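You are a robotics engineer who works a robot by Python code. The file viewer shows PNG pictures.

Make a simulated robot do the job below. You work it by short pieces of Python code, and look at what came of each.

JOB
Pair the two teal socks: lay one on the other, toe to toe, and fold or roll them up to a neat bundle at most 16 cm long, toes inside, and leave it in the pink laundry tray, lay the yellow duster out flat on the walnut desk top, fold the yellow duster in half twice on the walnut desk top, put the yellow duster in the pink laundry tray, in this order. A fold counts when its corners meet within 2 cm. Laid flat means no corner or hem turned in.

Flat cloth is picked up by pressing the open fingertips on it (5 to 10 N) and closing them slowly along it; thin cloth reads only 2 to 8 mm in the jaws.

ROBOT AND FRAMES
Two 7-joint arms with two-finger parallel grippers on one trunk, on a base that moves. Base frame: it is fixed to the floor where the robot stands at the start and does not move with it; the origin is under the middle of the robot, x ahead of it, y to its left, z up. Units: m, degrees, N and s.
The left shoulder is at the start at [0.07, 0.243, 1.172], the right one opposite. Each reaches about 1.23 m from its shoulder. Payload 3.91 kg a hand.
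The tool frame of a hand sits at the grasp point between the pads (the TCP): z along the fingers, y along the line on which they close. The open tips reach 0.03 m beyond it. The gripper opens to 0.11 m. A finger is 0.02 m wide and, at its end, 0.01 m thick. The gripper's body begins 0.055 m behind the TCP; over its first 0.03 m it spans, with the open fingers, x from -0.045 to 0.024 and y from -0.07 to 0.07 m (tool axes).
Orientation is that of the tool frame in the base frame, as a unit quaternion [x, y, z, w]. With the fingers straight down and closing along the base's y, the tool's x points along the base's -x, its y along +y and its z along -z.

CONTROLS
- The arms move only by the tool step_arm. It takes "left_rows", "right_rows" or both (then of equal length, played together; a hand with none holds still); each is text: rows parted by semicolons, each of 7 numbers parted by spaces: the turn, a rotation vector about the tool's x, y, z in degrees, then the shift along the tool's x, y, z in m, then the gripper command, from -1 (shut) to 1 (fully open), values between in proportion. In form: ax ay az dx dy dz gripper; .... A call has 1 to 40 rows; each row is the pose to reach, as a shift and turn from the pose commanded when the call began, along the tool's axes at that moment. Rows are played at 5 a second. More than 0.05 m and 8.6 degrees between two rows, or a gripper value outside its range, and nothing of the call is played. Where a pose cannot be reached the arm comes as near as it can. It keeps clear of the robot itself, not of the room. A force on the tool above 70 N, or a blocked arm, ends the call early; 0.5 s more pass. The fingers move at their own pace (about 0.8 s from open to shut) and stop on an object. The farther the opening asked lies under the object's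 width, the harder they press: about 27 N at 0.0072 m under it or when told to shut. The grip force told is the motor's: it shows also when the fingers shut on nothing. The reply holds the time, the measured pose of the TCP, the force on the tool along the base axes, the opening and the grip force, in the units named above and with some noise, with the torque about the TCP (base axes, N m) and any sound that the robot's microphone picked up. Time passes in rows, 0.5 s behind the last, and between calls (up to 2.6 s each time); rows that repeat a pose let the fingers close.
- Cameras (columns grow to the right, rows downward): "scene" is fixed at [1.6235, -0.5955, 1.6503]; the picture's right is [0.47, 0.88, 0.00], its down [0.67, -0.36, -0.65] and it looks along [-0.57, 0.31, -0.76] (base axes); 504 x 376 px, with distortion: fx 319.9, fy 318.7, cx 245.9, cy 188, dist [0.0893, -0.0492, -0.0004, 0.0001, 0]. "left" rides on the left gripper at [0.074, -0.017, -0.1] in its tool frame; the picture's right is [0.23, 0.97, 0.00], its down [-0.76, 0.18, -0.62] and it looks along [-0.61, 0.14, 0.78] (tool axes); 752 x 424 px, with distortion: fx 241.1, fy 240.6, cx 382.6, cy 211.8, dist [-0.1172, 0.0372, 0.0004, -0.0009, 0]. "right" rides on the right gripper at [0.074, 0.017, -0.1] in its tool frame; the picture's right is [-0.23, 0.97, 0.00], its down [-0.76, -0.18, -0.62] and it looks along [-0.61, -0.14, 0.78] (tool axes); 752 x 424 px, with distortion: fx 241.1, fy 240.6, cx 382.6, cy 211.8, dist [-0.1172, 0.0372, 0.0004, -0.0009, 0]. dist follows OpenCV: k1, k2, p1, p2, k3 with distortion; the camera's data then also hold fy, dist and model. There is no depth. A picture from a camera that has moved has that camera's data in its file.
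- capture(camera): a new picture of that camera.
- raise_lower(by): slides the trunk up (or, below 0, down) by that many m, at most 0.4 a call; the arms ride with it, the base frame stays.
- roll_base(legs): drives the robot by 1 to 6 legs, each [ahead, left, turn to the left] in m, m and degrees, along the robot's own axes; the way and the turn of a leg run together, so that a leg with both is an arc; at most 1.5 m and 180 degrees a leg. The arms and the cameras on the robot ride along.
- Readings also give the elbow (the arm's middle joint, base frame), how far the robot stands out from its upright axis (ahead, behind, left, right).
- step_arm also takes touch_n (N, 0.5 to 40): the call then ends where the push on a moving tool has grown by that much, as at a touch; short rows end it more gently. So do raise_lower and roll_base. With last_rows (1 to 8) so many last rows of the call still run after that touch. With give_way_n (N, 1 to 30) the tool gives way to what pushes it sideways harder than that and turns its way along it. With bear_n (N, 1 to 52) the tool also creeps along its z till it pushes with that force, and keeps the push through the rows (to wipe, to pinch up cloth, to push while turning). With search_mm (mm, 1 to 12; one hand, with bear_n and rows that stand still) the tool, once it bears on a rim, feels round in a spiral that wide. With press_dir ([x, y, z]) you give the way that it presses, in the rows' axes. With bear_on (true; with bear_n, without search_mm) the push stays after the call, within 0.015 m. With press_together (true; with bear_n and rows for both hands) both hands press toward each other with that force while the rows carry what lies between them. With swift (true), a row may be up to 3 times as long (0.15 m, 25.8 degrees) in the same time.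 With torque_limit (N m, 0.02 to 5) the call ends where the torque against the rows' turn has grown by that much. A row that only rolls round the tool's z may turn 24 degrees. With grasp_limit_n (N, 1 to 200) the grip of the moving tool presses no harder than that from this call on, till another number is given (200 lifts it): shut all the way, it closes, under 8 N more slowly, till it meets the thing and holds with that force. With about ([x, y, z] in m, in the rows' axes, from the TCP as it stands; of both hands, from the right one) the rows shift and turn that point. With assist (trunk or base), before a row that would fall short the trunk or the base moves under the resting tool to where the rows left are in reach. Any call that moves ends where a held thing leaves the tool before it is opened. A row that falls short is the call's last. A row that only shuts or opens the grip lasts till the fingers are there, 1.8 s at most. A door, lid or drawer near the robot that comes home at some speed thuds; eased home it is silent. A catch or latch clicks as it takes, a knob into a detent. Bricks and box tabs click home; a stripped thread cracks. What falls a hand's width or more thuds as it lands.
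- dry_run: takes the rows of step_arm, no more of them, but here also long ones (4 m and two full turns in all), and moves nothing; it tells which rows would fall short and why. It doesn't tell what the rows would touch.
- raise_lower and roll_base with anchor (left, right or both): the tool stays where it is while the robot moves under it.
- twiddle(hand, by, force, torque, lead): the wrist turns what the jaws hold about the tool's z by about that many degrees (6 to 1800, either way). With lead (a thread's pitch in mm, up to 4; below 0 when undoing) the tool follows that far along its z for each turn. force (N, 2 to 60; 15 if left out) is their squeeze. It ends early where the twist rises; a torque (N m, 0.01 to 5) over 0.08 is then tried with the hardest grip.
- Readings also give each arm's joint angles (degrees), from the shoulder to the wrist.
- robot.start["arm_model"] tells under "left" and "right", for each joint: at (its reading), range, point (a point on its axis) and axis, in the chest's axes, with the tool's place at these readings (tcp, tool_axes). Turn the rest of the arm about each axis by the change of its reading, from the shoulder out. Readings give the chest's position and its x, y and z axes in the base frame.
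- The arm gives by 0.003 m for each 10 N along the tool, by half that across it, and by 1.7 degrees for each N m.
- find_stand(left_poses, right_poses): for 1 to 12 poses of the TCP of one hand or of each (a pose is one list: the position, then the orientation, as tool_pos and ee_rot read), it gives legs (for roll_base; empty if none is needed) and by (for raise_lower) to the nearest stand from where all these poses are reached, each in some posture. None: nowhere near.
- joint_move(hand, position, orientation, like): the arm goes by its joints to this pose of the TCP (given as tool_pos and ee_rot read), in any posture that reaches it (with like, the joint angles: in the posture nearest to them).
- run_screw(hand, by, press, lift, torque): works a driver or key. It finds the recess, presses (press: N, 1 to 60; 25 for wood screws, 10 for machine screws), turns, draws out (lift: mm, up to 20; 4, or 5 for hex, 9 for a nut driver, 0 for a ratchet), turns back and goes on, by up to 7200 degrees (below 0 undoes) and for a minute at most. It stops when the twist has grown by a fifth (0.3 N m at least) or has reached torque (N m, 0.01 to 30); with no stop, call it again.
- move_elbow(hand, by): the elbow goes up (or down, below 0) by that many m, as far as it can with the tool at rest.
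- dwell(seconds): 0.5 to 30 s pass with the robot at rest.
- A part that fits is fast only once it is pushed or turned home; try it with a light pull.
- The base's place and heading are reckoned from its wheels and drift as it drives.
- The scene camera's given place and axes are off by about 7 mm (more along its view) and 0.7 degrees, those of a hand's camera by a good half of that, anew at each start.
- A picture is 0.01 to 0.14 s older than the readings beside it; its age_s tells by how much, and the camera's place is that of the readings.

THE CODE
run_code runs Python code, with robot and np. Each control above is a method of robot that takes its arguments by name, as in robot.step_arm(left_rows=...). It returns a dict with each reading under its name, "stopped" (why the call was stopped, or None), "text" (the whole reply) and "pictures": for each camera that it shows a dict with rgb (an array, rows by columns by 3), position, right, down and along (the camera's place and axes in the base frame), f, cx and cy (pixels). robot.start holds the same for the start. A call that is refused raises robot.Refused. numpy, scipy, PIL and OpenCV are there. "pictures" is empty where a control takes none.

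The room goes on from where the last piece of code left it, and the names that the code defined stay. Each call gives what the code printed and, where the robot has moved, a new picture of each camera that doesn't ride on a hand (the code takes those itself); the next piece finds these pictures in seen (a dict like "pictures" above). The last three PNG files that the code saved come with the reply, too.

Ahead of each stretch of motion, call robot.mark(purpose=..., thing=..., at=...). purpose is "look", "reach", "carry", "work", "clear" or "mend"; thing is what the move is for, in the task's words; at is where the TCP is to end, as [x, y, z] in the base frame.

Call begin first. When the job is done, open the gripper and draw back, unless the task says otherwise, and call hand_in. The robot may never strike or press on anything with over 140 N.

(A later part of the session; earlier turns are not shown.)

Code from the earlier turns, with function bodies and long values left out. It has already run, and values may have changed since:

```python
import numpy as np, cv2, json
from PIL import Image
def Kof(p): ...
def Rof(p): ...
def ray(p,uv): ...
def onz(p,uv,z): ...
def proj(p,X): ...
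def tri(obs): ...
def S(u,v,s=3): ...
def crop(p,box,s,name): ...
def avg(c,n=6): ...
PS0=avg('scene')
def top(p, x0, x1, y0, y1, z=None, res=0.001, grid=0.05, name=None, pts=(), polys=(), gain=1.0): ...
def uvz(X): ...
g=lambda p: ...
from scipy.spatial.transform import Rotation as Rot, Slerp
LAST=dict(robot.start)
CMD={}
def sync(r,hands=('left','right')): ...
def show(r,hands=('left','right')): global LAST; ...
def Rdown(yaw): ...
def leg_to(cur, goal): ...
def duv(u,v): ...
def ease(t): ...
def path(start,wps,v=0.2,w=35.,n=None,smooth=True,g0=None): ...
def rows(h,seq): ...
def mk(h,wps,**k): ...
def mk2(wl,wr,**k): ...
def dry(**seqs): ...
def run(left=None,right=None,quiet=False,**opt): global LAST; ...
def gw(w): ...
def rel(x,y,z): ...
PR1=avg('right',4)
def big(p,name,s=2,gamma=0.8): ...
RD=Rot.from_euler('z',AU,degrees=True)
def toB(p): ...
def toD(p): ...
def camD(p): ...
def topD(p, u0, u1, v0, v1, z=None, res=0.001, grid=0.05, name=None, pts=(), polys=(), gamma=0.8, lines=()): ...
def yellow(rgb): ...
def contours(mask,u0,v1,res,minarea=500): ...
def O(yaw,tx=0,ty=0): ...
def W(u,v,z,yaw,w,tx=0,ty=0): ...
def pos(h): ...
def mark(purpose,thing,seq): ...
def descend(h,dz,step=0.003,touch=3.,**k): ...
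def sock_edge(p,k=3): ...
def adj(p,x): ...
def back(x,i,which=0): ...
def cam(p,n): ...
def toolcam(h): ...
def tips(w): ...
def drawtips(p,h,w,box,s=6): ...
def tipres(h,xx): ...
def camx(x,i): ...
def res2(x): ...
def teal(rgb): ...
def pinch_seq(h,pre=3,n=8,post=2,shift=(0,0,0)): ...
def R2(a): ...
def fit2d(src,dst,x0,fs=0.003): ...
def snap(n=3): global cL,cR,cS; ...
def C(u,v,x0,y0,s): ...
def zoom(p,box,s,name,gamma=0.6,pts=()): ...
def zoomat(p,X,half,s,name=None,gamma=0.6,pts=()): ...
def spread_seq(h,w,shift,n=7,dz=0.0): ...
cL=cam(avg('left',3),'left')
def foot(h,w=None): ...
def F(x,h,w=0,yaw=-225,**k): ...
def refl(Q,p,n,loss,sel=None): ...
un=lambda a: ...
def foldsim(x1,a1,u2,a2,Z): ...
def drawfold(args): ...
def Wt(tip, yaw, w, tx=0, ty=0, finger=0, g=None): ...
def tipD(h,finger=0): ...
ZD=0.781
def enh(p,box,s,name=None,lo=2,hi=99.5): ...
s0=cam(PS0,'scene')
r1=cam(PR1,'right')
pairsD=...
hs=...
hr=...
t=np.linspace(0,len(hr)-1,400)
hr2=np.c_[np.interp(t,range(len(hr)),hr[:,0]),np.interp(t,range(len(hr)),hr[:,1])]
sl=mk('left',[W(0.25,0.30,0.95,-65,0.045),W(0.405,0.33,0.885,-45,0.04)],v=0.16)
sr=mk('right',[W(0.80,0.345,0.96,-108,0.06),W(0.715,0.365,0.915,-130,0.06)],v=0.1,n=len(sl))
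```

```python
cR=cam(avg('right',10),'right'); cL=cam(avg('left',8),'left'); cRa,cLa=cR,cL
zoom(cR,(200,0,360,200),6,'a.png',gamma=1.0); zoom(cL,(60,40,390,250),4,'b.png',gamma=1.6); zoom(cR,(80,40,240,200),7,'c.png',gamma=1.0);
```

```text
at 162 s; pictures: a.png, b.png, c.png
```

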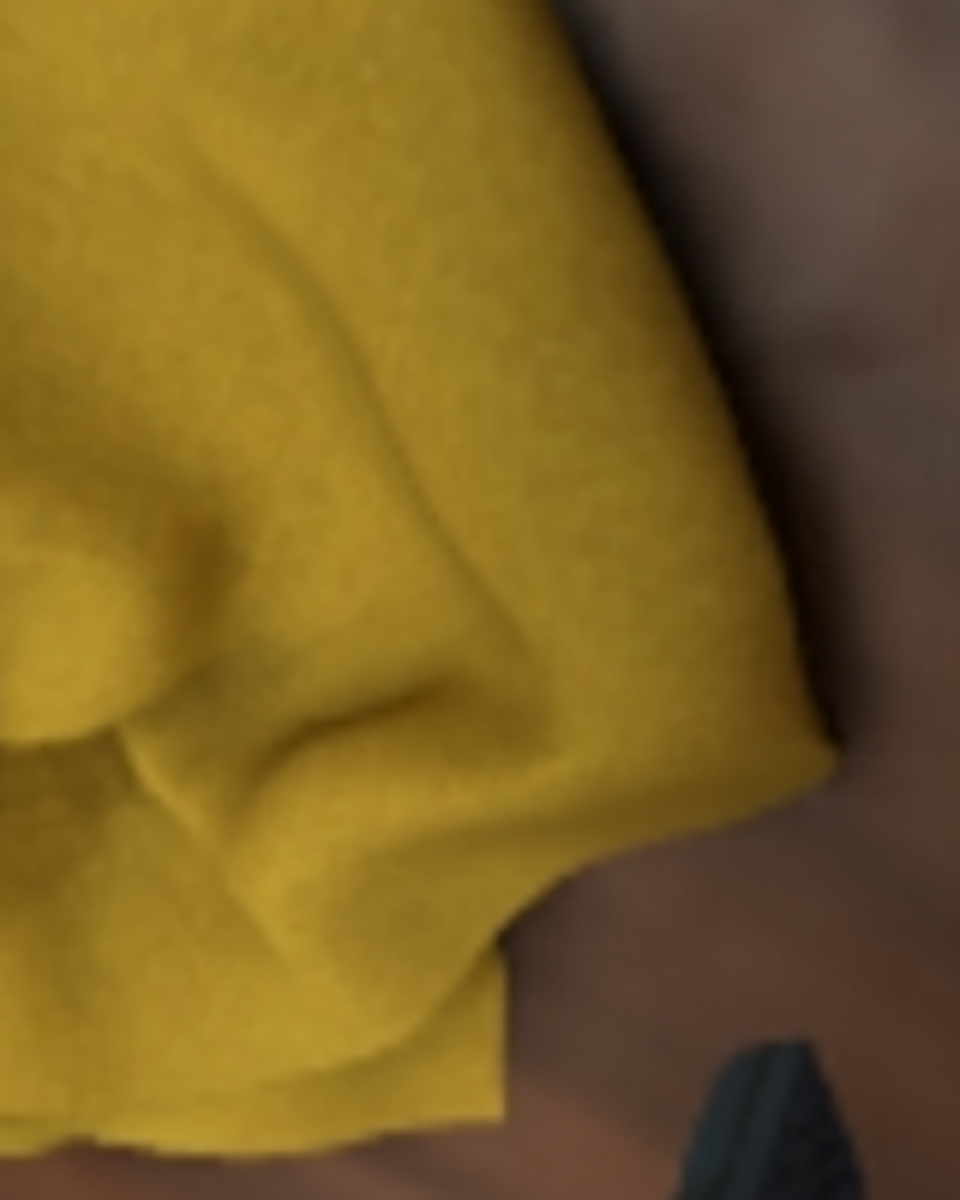

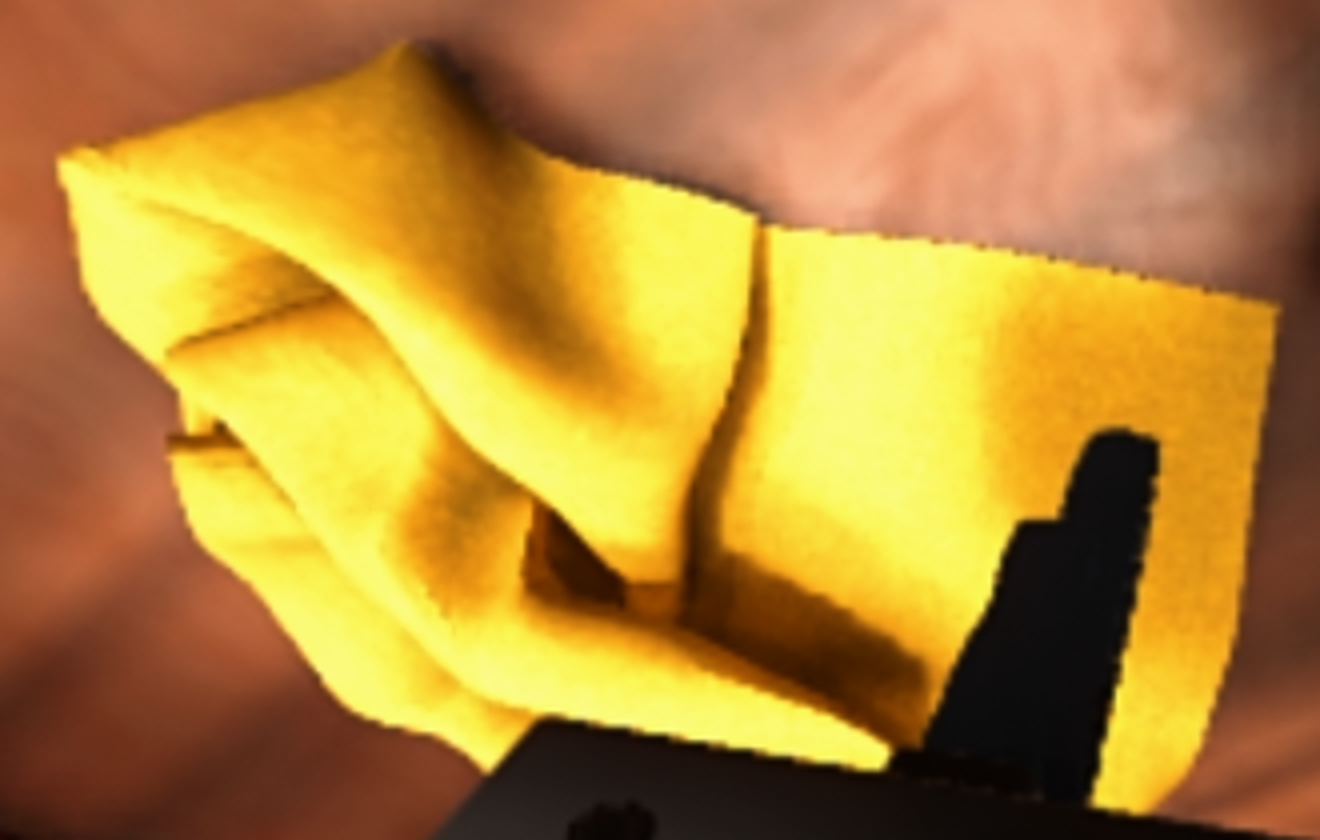

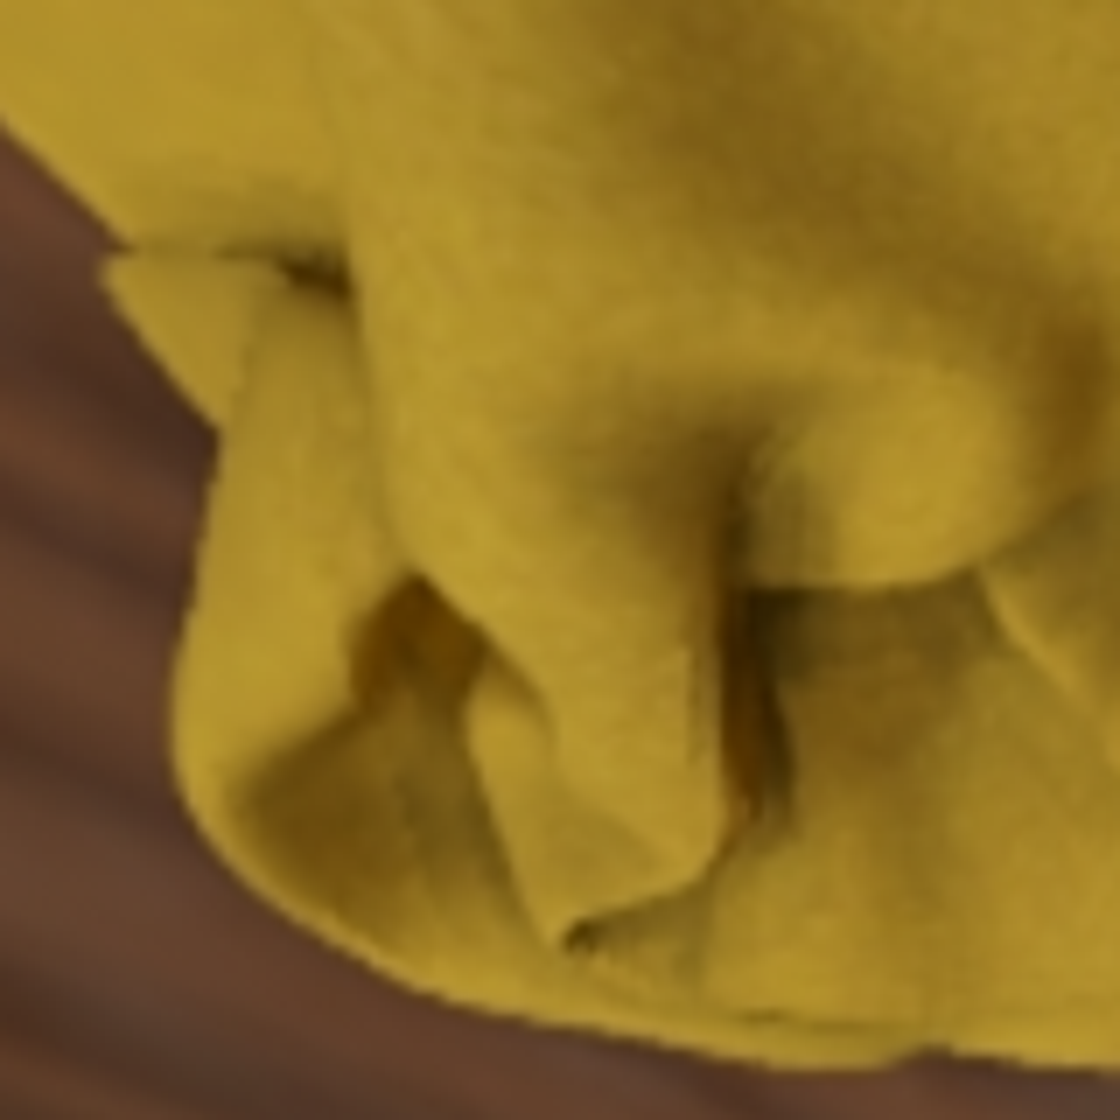

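```python
topD(cL,0.35,0.55,0.2,0.45,res=0.0003,z=ZD+0.002,name='a.png',gamma=1.2,polys=foot('left'),grid=0.025)
print(onz(cL,C(1281,305,60,40,4),ZD+0.002), onz(cL,C(1245,600,60,40,4),ZD+0.002), onz(cL,C(900,238,60,40,4),ZD+0.002))
print(tri([(cRa,C(840,760,200,0,6)),(r1,C(92,818,460,0,7)),(s0,C(908,985,200,143,16))]))
print(tri([(cRa,C(503,1118,200,0,6)),(r1,C(142,338,460,0,7)),(s0,C(428,992,200,143,16))]))
```

```text
[[0.40154045 0.31859772 0.783     ]] [[0.44800812 0.3752241  0.783     ]] [[0.45803789 0.26577299 0.783     ]]
(array([0.68218134, 0.34065578, 0.78959745]), [0.0016738313649426507, 0.0007259213420521064, 0.0011653752599844888])
(array([0.66622028, 0.24075358, 0.78331165]), [0.0011465356593733562, 0.0007781553686529442, 0.0012175066159765303])
at 162 s; pictures: a.png
```

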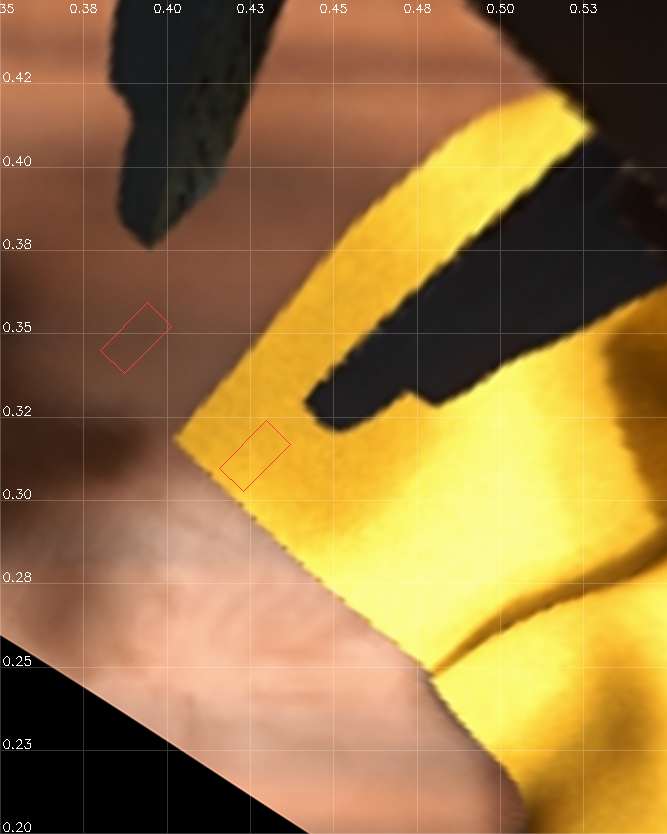

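```python
s=mk('left',[W(0.426,0.319,0.85,-42,0.032),W(0.4295,0.318,0.821,-41,0.032)],v=0.06)
mark('reach','yellow duster',[W(0.4295,0.318,0.812,-41,0.032)]); r=run(left=s,quiet=True); print(pos('left'))
s=pinch_seq('left',pre=2,n=6); mark('work','yellow duster',[W(0.4295,0.318,0.812,-41,0)]); r=run(left=s,bear_n=7); print(pos('left'))
snap(3); zoom(cL,(230,40,530,280),4,'a.png',gamma=1.2);
```

```text
[0.42890452 0.31835194 0.8199    ]
t 168.4 stopped: None | base [0.4954, -0.8487, 71.3]
  left [0.817, -0.1806, 0.8113] F [-0.9, -0.5, 5.4] w 0.0 g 21.1 q [66.1, 19.0, -78.1, 96.0, 67.5, -95.1, 32.2] elb [0.3122, -0.2004, 0.9726]
   ["left joints allow a turn about the tool's z of: [200.0, -150.0]"]
[0.42986128 0.31773177 0.8113    ]
at 168 s; pictures: scene, a.png
```

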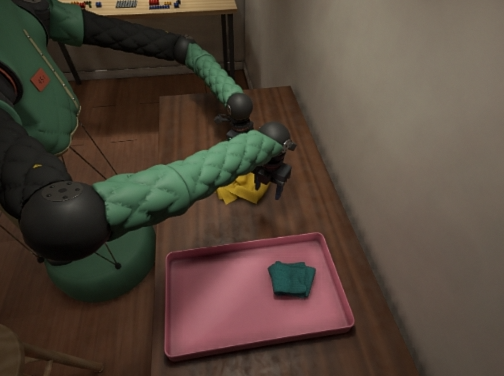

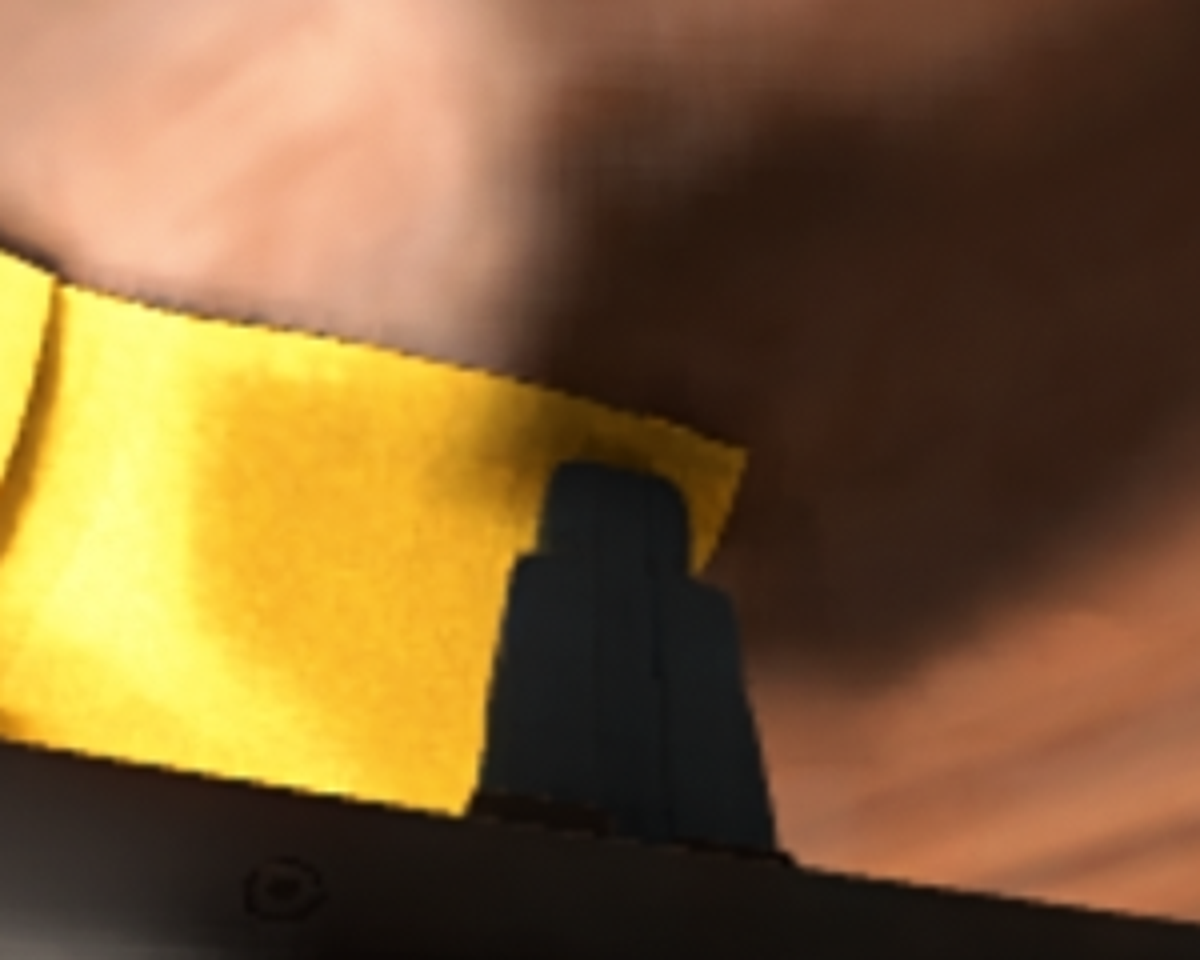

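```python
print(onz(cL,C(748,450,230,40,4),ZD+0.002), onz(cL,C(60,283,230,40,4),ZD+0.002))
Rm=RD.inv()*Rot.from_quat(LAST['left_ee_rot']); print(Rm.as_matrix().round(4), LAST['left_torque'],LAST['left_contact_force'])
topD(cL,0.35,0.55,0.2,0.45,res=0.0003,z=ZD+0.002,name='a.png',gamma=1.0,polys=foot('left'),grid=0.025);
```

```text
[[0.40419602 0.31530317 0.783     ]] [[0.47399723 0.24986857 0.783     ]]
[[-0.655  -0.7556  0.0056]
 [-0.7556  0.655  -0.0011]
 [-0.0028 -0.0049 -1.    ]] [-0.02, -0.01, 0.0] [-0.9, -0.5, 5.4]
at 168 s; pictures: a.png
```

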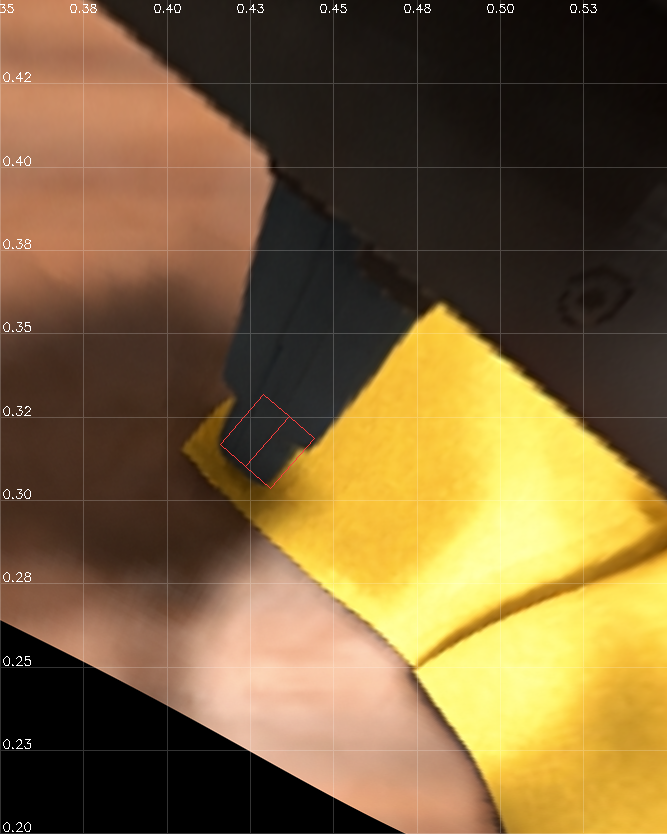

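```python
s=mk('left',[W(0.431,0.3165,0.822,-41,0.004),W(0.4415,0.3066,0.824,-41,0.055)],v=0.03,n=5)
s+=path(s[-1][:2],[W(0.4415,0.3066,0.818,-41,0.055)],g0=s[-1][2],n=2)
mark('mend','yellow duster',[W(0.4415,0.3066,0.812,-41,0)]); r=run(left=s,quiet=True); print(pos('left'))
p,R=CMD['left']; s=pinch_seq('left',pre=3,n=10); r=run(left=s,bear_n=9); print(pos('left'))
snap(3); zoom(cL,(230,40,530,280),4,'a.png',gamma=1.2);
```

```text
[0.43964614 0.30694722 0.8163    ]
t 179.9 stopped: None | base [0.4954, -0.8486, 71.3]
  left [0.8238, -0.1928, 0.8124] F [-1.7, 1.8, 7.6] w 0.0061 g 4.2 q [65.7, 18.2, -78.1, 96.8, 66.9, -96.0, 33.4] elb [0.3188, -0.2046, 0.9682]
   ["left joints allow a turn about the tool's z of: [210.0, -150.0]"]
[0.44029099 0.30844193 0.8124    ]
at 180 s; pictures: scene, a.png
```

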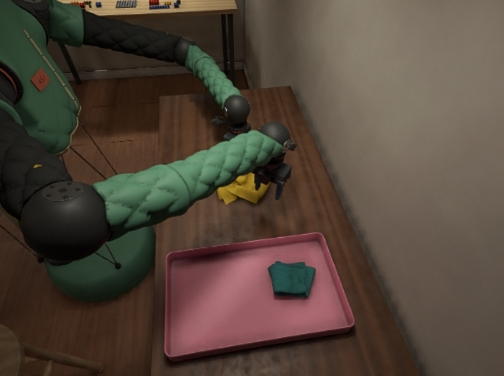

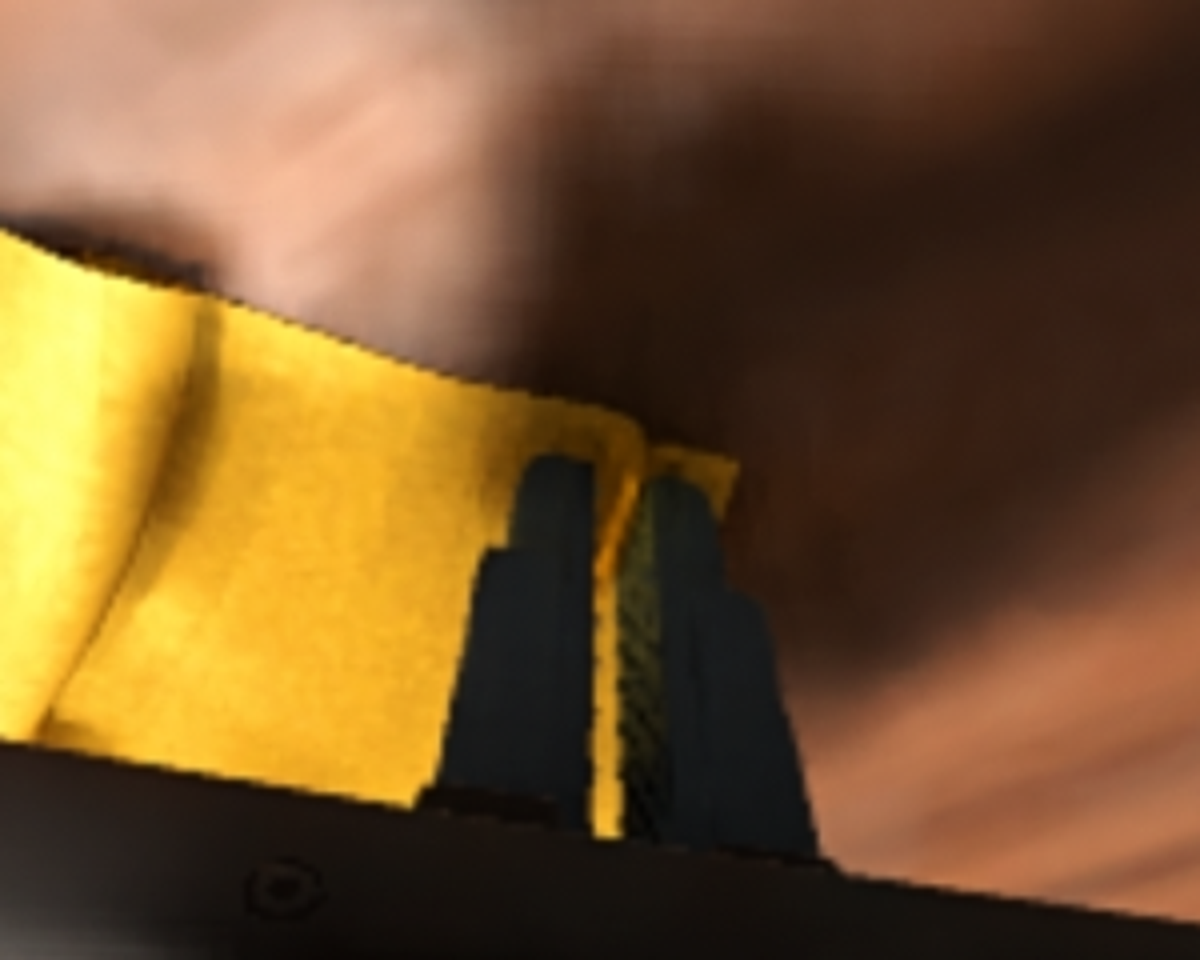

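```python
s=mk('left',[W(0.432,0.32,0.86,-45,0),W(0.40,0.36,0.94,-58,0),W(0.365,0.375,0.985,-70,0)],v=0.08)
mark('work','yellow duster',s); r=run(left=s); print(pos('left'))
```

```text
t 183.3 stopped: None | base [0.4954, -0.8486, 71.3]
  left [0.7769, -0.1051, 0.9793] F [0.1, -0.3, 0.7] w 0.0025 g 26.7 q [76.9, 22.9, -72.6, 94.9, 78.2, -102.7, -1.8] elb [0.2792, -0.1724, 1.0761]
   ["left joints allow a turn about the tool's z of: [170.0, -180.0]"]
[0.36718877 0.37587312 0.9793    ]
at 183 s; pictures: scene
```

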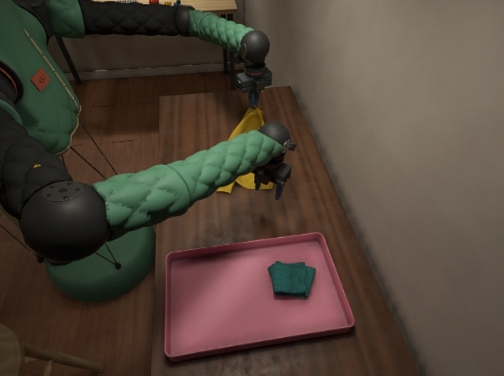

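```python
snap(4); big(cL,'a.png',gamma=1.1); big(cR,'b.png',gamma=0.9); zoomat(cS,[0.55,0.3,ZD+0.05],70,7,'c.png',gamma=0.8);
```

```text
at 183 s; pictures: a.png, b.png, c.png
```

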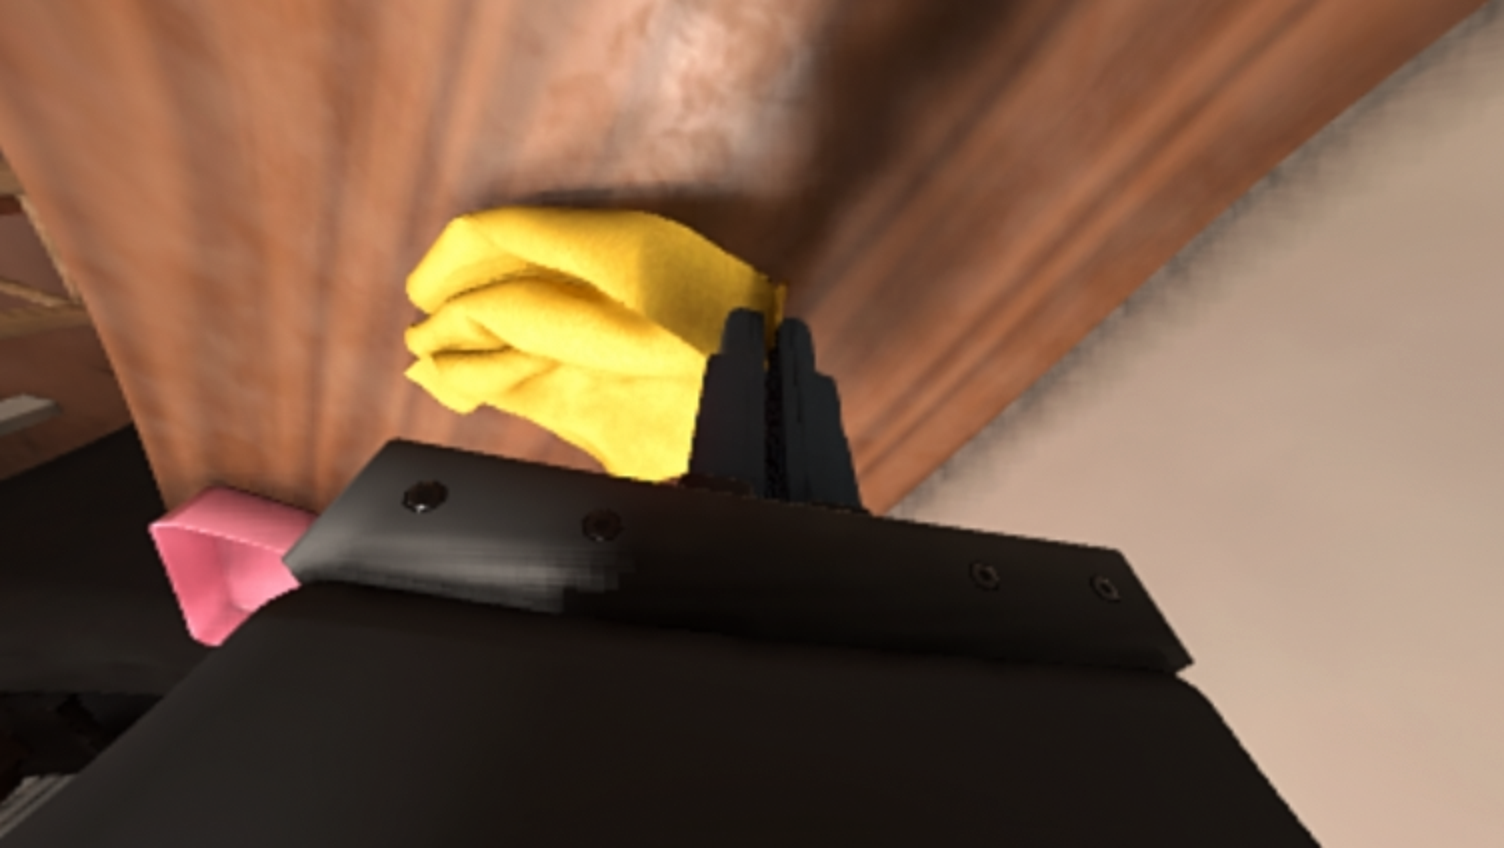

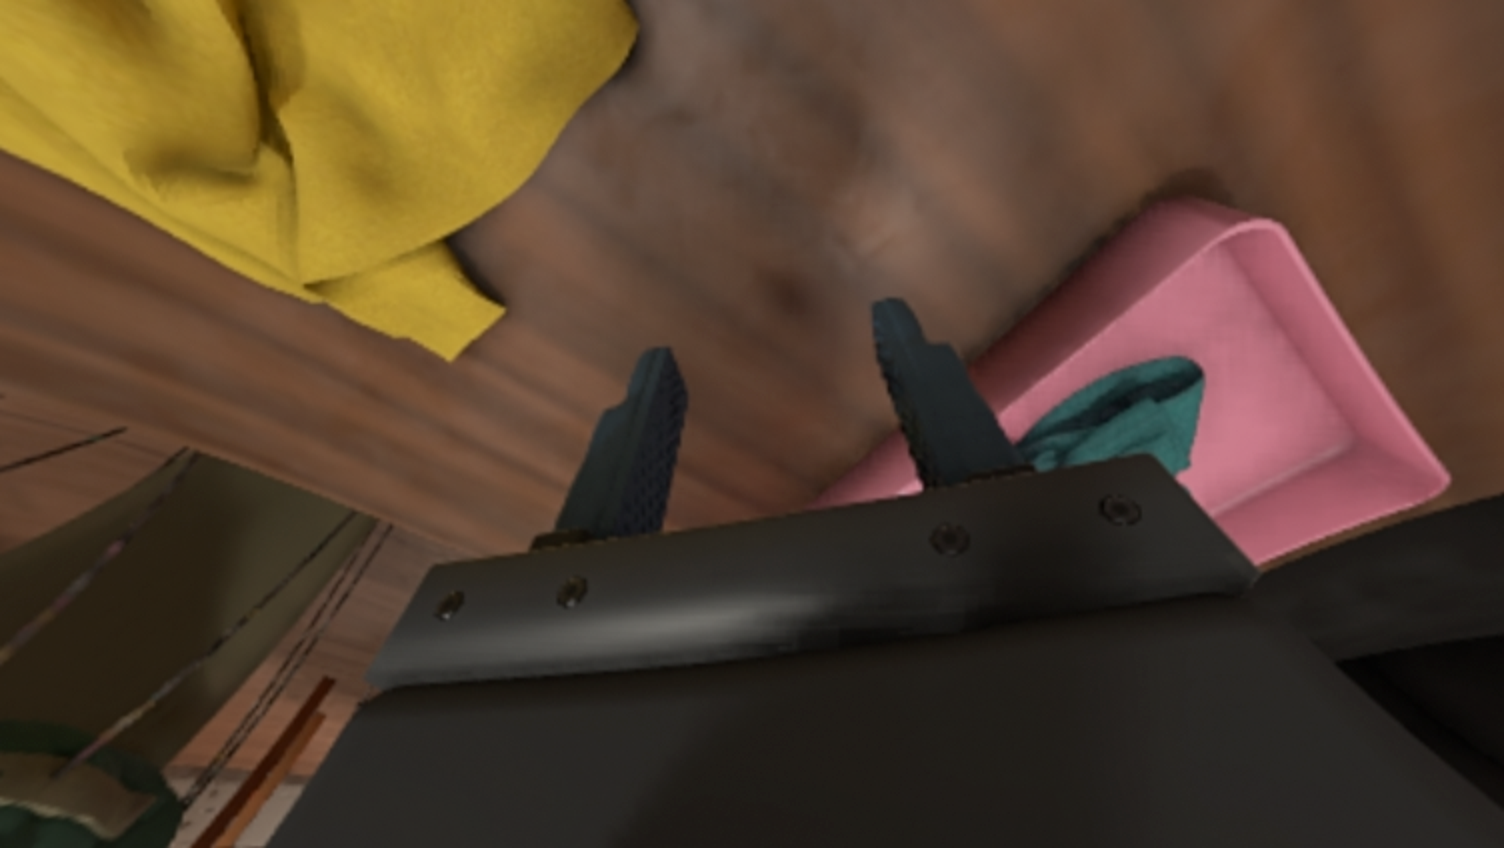

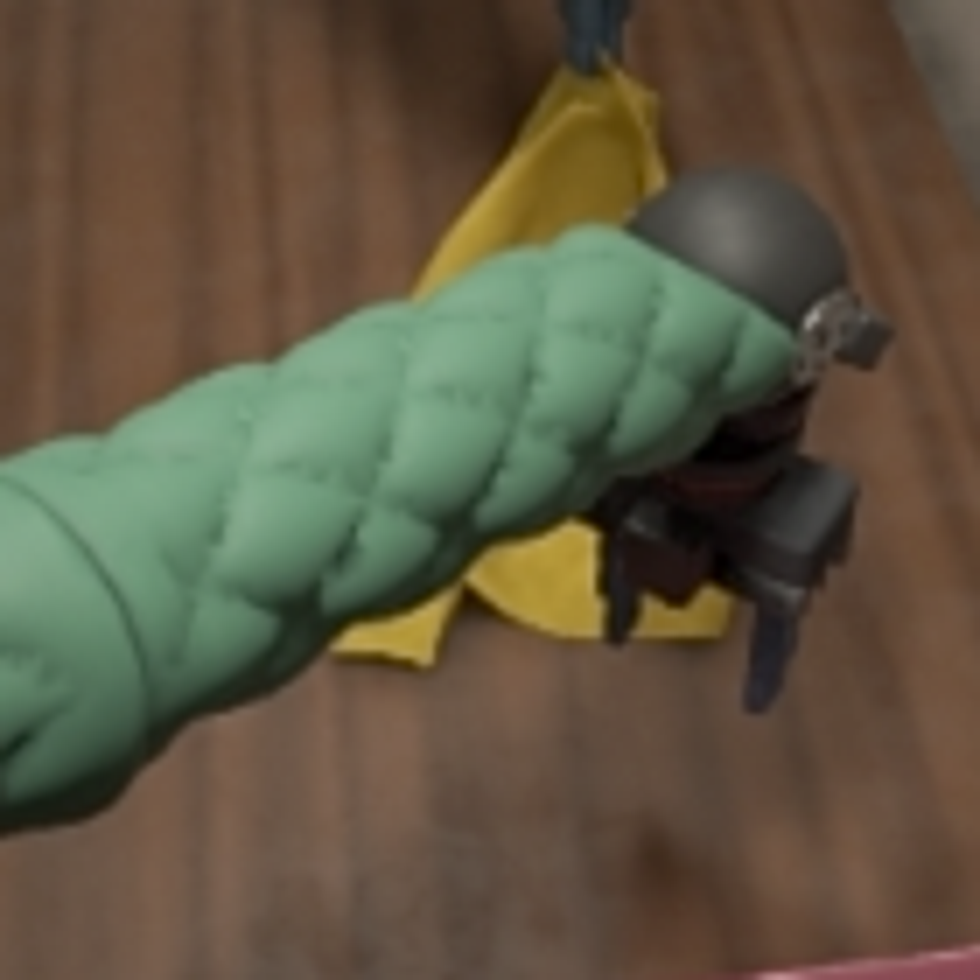

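```python
def RfromZX(z,x):
    z=np.array(z,float); z/=np.linalg.norm(z); x=np.array(x,float); x-=z*(x@z); x/=np.linalg.norm(x)
    return RD*Rot.from_matrix(np.c_[x,np.cross(z,x),z])
def dirv(az,el): return np.array([np.cos(np.radians(az))*np.cos(np.radians(el)),np.sin(np.radians(az))*np.cos(np.radians(el)),np.sin(np.radians(el))])
print((RD.inv()*O(-90,ty=70)).as_matrix().round(2))
sl=mk('left',[W(0.40,0.35,1.15,-80,0),W(0.41,0.33,1.30,-90,0,tx=-15)],v=0.11)
sr=mk('right',[(toB([0.73,0.33,0.97]),RfromZX(dirv(178,-20),[0,0,-1]),gw(0.06))],v=0.1,w=30)
print(len(sl),len(sr))
n=max(len(sl),len(sr))
sl=mk('left',[W(0.40,0.35,1.15,-80,0),W(0.41,0.33,1.30,-90,0,tx=-15)],n=n)
sr=mk('right',[(toB([0.73,0.33,0.97]),RfromZX(dirv(178,-20),[0,0,-1]),gw(0.06))],n=n)
dry(left=sl,right=sr)
```

```text
[[-0.34  0.   -0.94]
 [ 0.    1.    0.  ]
 [ 0.94 -0.   -0.34]]
17 27
DRY every row is in reach
at 183 s; pictures: scene
```

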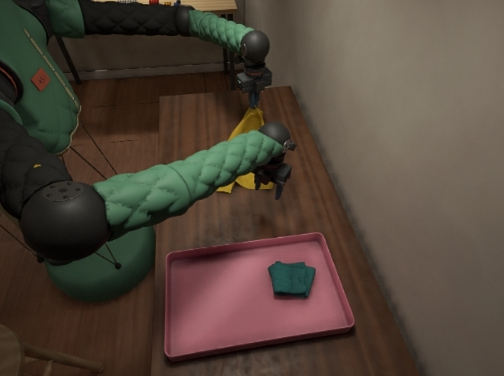

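```python
wl=[W(0.40,0.35,1.15,-80,0),W(0.41,0.33,1.30,-90,0,tx=-15)]
wr=[(toB([0.73,0.33,1.0]),RfromZX(dirv(178,-5),[0,0,1]),gw(0.06))]
q=mk2(wl,wr,v=0.11,w=30); print(len(q['left'])); r=dry(**q)
assert 'every row' in r['text']
mark('work','yellow duster',q['left']); r=run(**q); print(pos('left'),pos('right'))
```

```text
18
DRY every row is in reach
t 187.6 stopped: None | base [0.4954, -0.8486, 71.3]
  left [0.8006, -0.1626, 1.301] F [-0.7, 0.0, -1.3] w 0.0025 g 27.0 q [110.0, 21.4, -80.9, 95.8, 95.7, -99.9, -14.8] elb [0.2904, -0.1948, 1.3604]
  right [1.1055, -0.2657, 0.9993] F [0.7, -0.1, 0.6] w 0.0603 g 0.1 q [74.3, 71.6, -86.9, 95.7, -5.9, 62.4, -100.3] elb [1.2872, -0.832, 1.125]
   ["left joints allow a turn about the tool's z of: [150.0, -190.0]", "right joints allow a turn about the tool's z of: [290.0, -80.0]"]
[0.40845919 0.32934686 1.301     ] [0.73030698 0.33210683 0.9993    ]
at 188 s; pictures: scene
```

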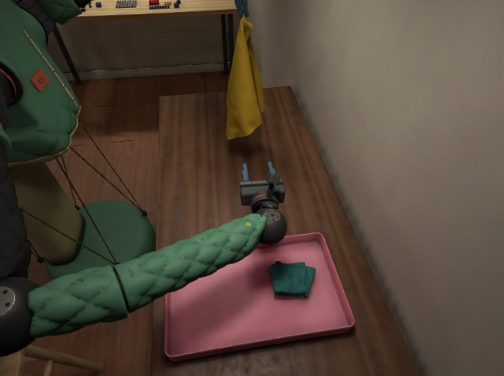

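```python
snap(4); big(cL,'a.png',gamma=1.1); Image.fromarray((255*(cR['rgb'][::-1,::-1]/255.)**0.8).astype(np.uint8)).resize((1504,848),Image.BICUBIC).save('b.png'); zoom(cS,(150,0,350,220),5,'c.png',gamma=0.7);
```

```text
at 190 s; pictures: a.png, b.png, c.png
```

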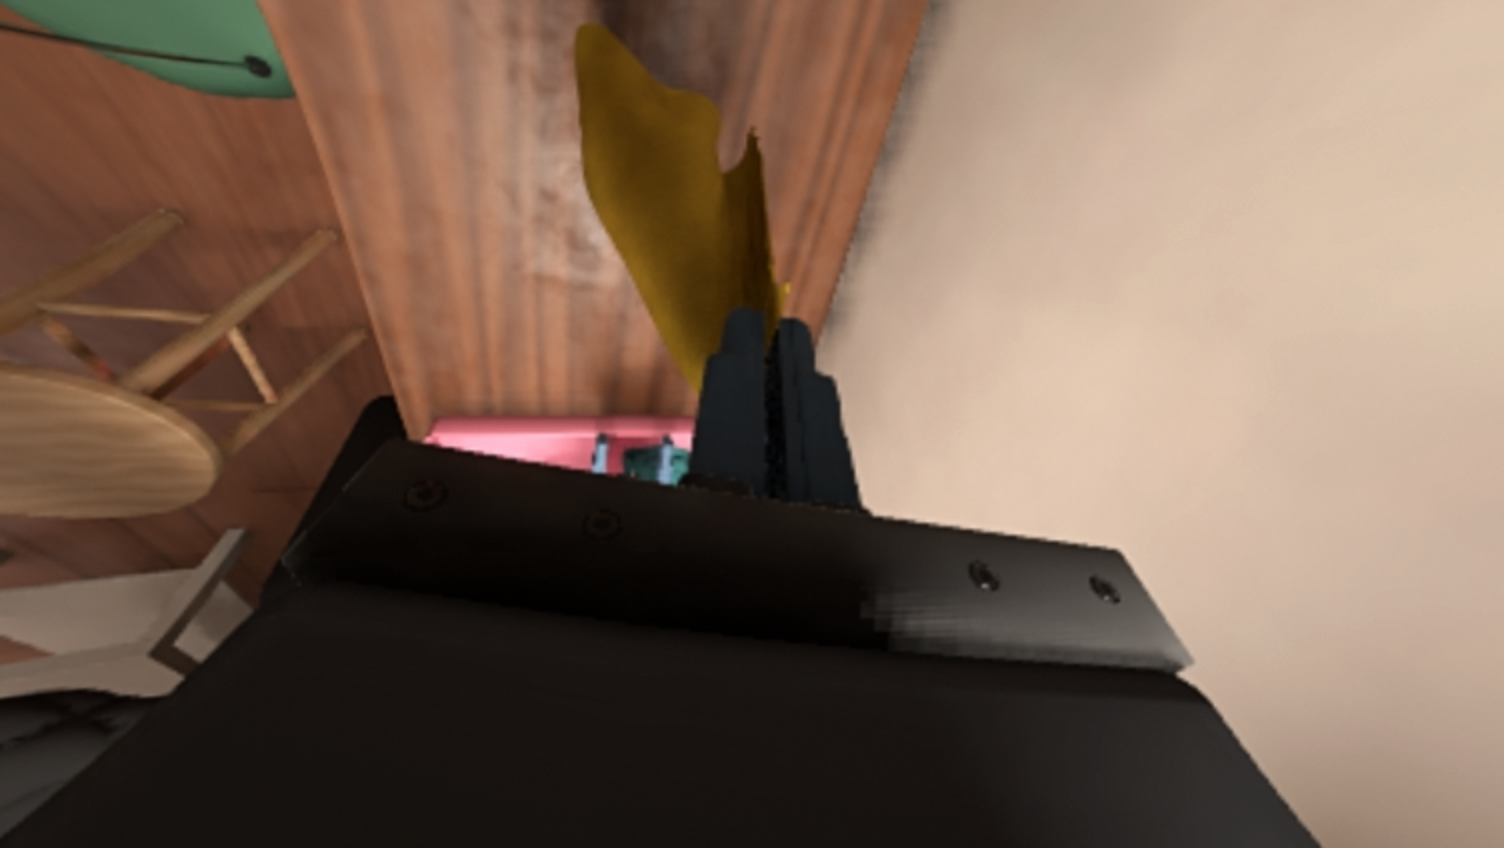

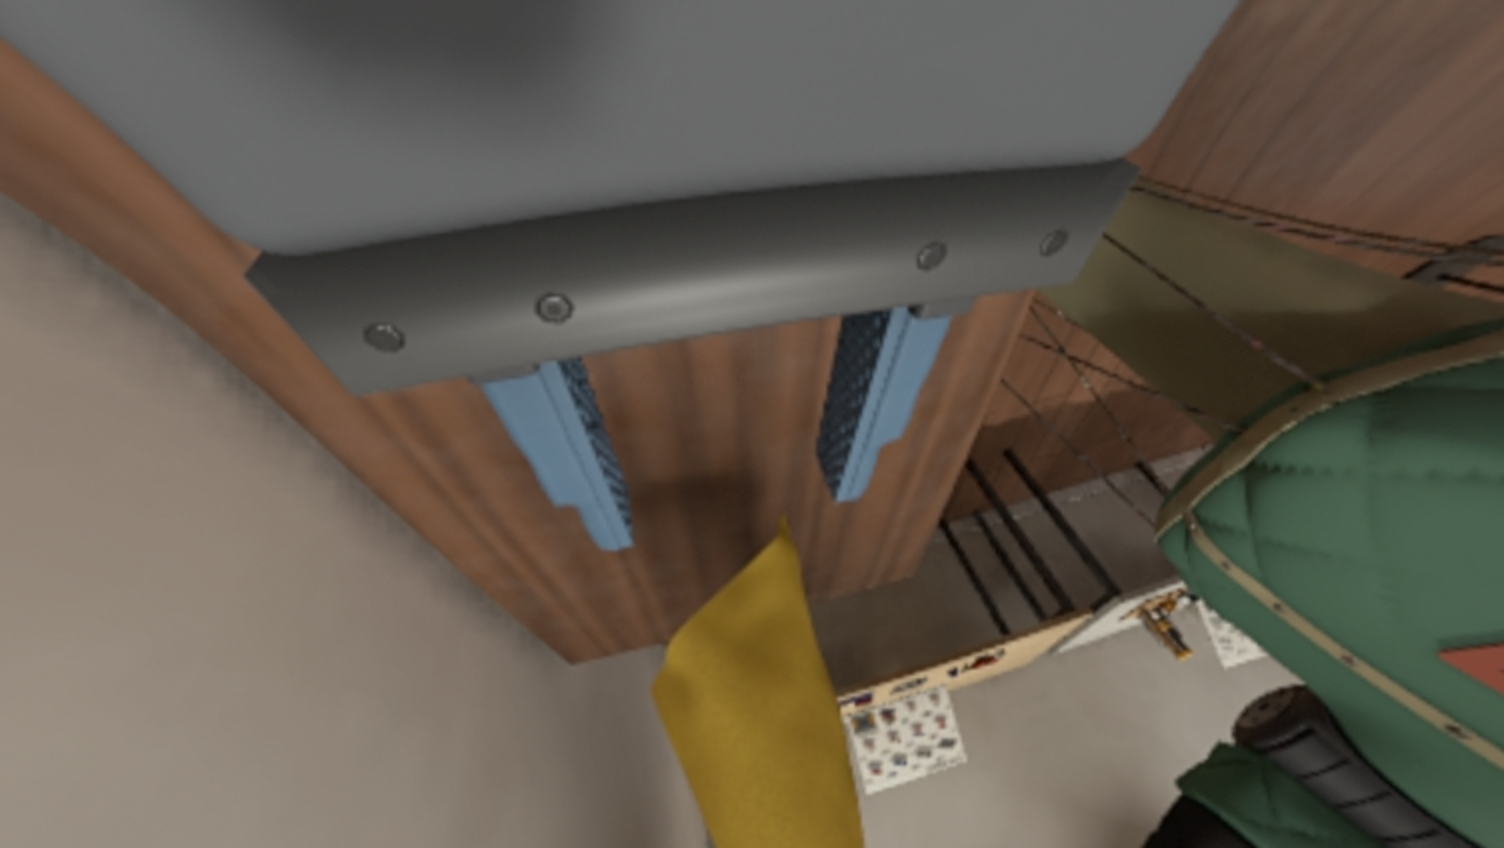

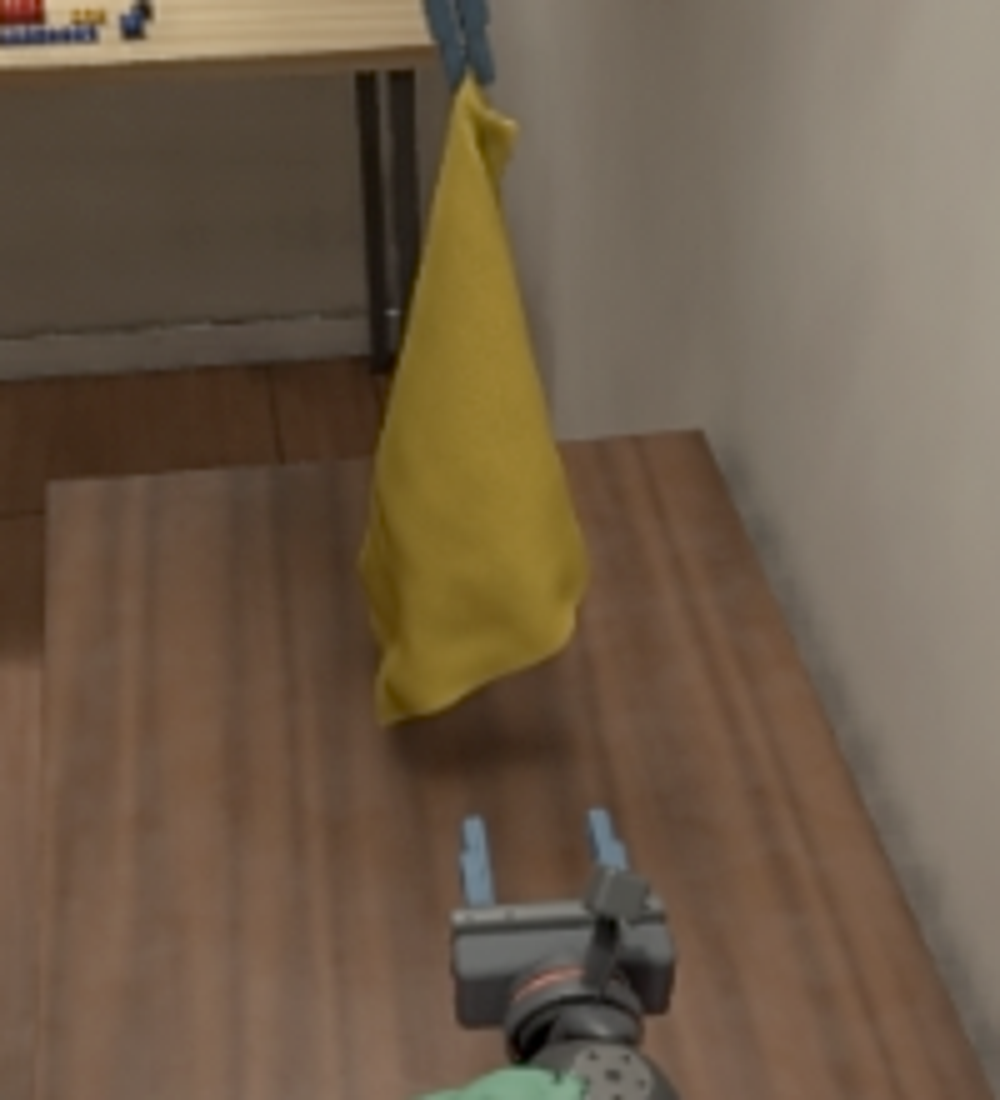

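```python
fl=lambda u,v:(751-((u+.5)/2-.5),423-((v+.5)/2-.5))
print('bottom',tri([(cS,C(382,722,150,0,5)),(cR,fl(783,520))]))
print('bump',tri([(cS,C(590,570,150,0,5)),(cR,fl(653,688))]), tri([(cS,C(570,640,150,0,5)),(cR,fl(653,688))]))
print('P',tri([(cS,C(360,565,150,0,5)),(cL,S(590,25,2))]))
for z in (0.9,0.95,1.0): print(z,'Q',onz(cL,S(752,128,2),z).round(3),'P',onz(cL,S(590,25,2),z).round(3),'b',onz(cL,S(705,100,2),z).round(3),'e',onz(cL,S(585,180,2),z).round(3))
print(tipD('left'),cL['position'])
zoom(cL,(270,0,420,210),5,'a.png',gamma=0.6);
```

```text
bottom (array([0.44055988, 0.26861501, 0.85564697]), [0.004956495383975931, 0.0049564953839758685])
bump (array([0.44587553, 0.40899015, 0.97603469]), [0.0011837600884247405, 0.0011837600884246889]) (array([0.54798135, 0.38403645, 1.00357583]), [0.006860268688478628, 0.00686026868847876])
P (array([0.34134235, 0.267508  , 0.91540382]), [0.005801847790769079, 0.005801847790769171])
0.9 Q [[0.392 0.419 0.9  ]] P [[0.342 0.273 0.9  ]] b [[0.377 0.372 0.9  ]] e [[0.462 0.273 0.9  ]]
0.95 Q [[0.386 0.406 0.95 ]] P [[0.341 0.274 0.95 ]] b [[0.373 0.363 0.95 ]] e [[0.45  0.274 0.95 ]]
1.0 Q [[0.38  0.393 1.   ]] P [[0.341 0.276 1.   ]] b [[0.369 0.355 1.   ]] e [[0.437 0.276 1.   ]]
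[0.40849482 0.33690358 1.27196735] [0.33533578 0.28757479 1.39377982]
at 190 s; pictures: a.png
```

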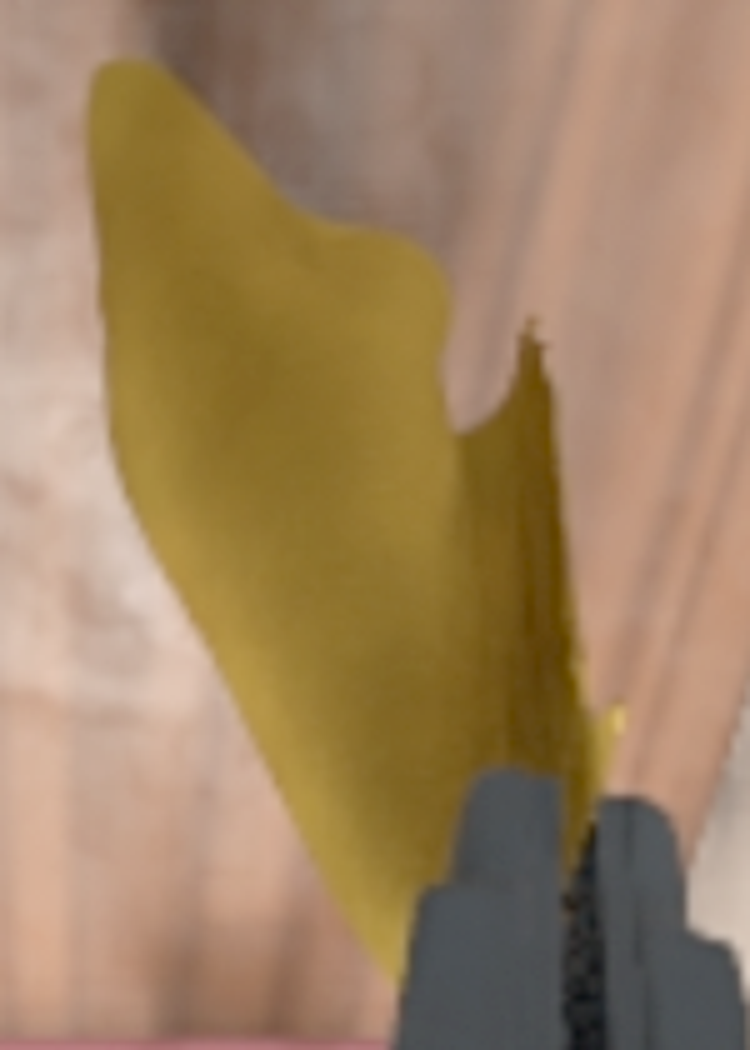

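```python
def lean(deg): return RD*Rot.from_euler('x',deg,degrees=True)*RD.inv()
print((RD.inv()*lean(15)*O(-90)).as_matrix().round(2),(RD.inv()*O(-90,tx=-15)).as_matrix().round(2))
s=mk('left',[(toB([0.42,0.31,1.31]),lean(15)*O(-190),-1.)],w=30); r=dry(left=s); assert 'every row' in r['text']
mark('work','yellow duster',s); r=run(left=s); print(tipD('left'))
```

```text
[[-1.    0.   -0.  ]
 [-0.    0.97  0.26]
 [ 0.    0.26 -0.97]] [[-1.    0.   -0.  ]
 [-0.    0.97  0.26]
 [ 0.    0.26 -0.97]]
DRY every row is in reach
t 196.6 stopped: None | base [0.4954, -0.8486, 71.3]
  left [0.801, -0.1847, 1.3112] F [0.2, 0.1, 0.5] w 0.0025 g 26.5 q [111.2, 20.9, -80.7, 97.3, 96.9, -100.2, -112.8] elb [0.2963, -0.1967, 1.3728]
   ["left joints allow a turn about the tool's z of: [50.0, -290.0]"]
[0.41602417 0.31632225 1.28220988]
at 197 s; pictures: scene
```

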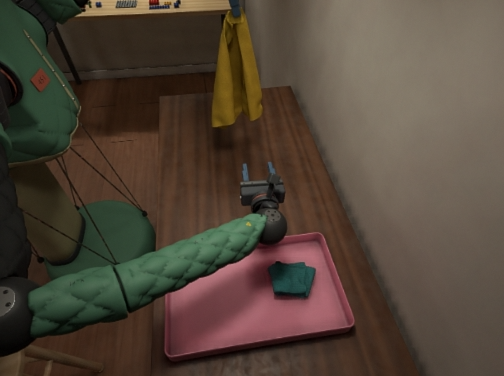

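```python
snap(5); zoom(cL,(250,0,520,220),4,'a.png',gamma=0.7); zoom(cR,(260,0,520,200),5,'b.png',gamma=0.8); zoom(cS,(200,0,300,160),7,'c.png',gamma=0.7);
```

```text
at 198 s; pictures: a.png, b.png, c.png
```

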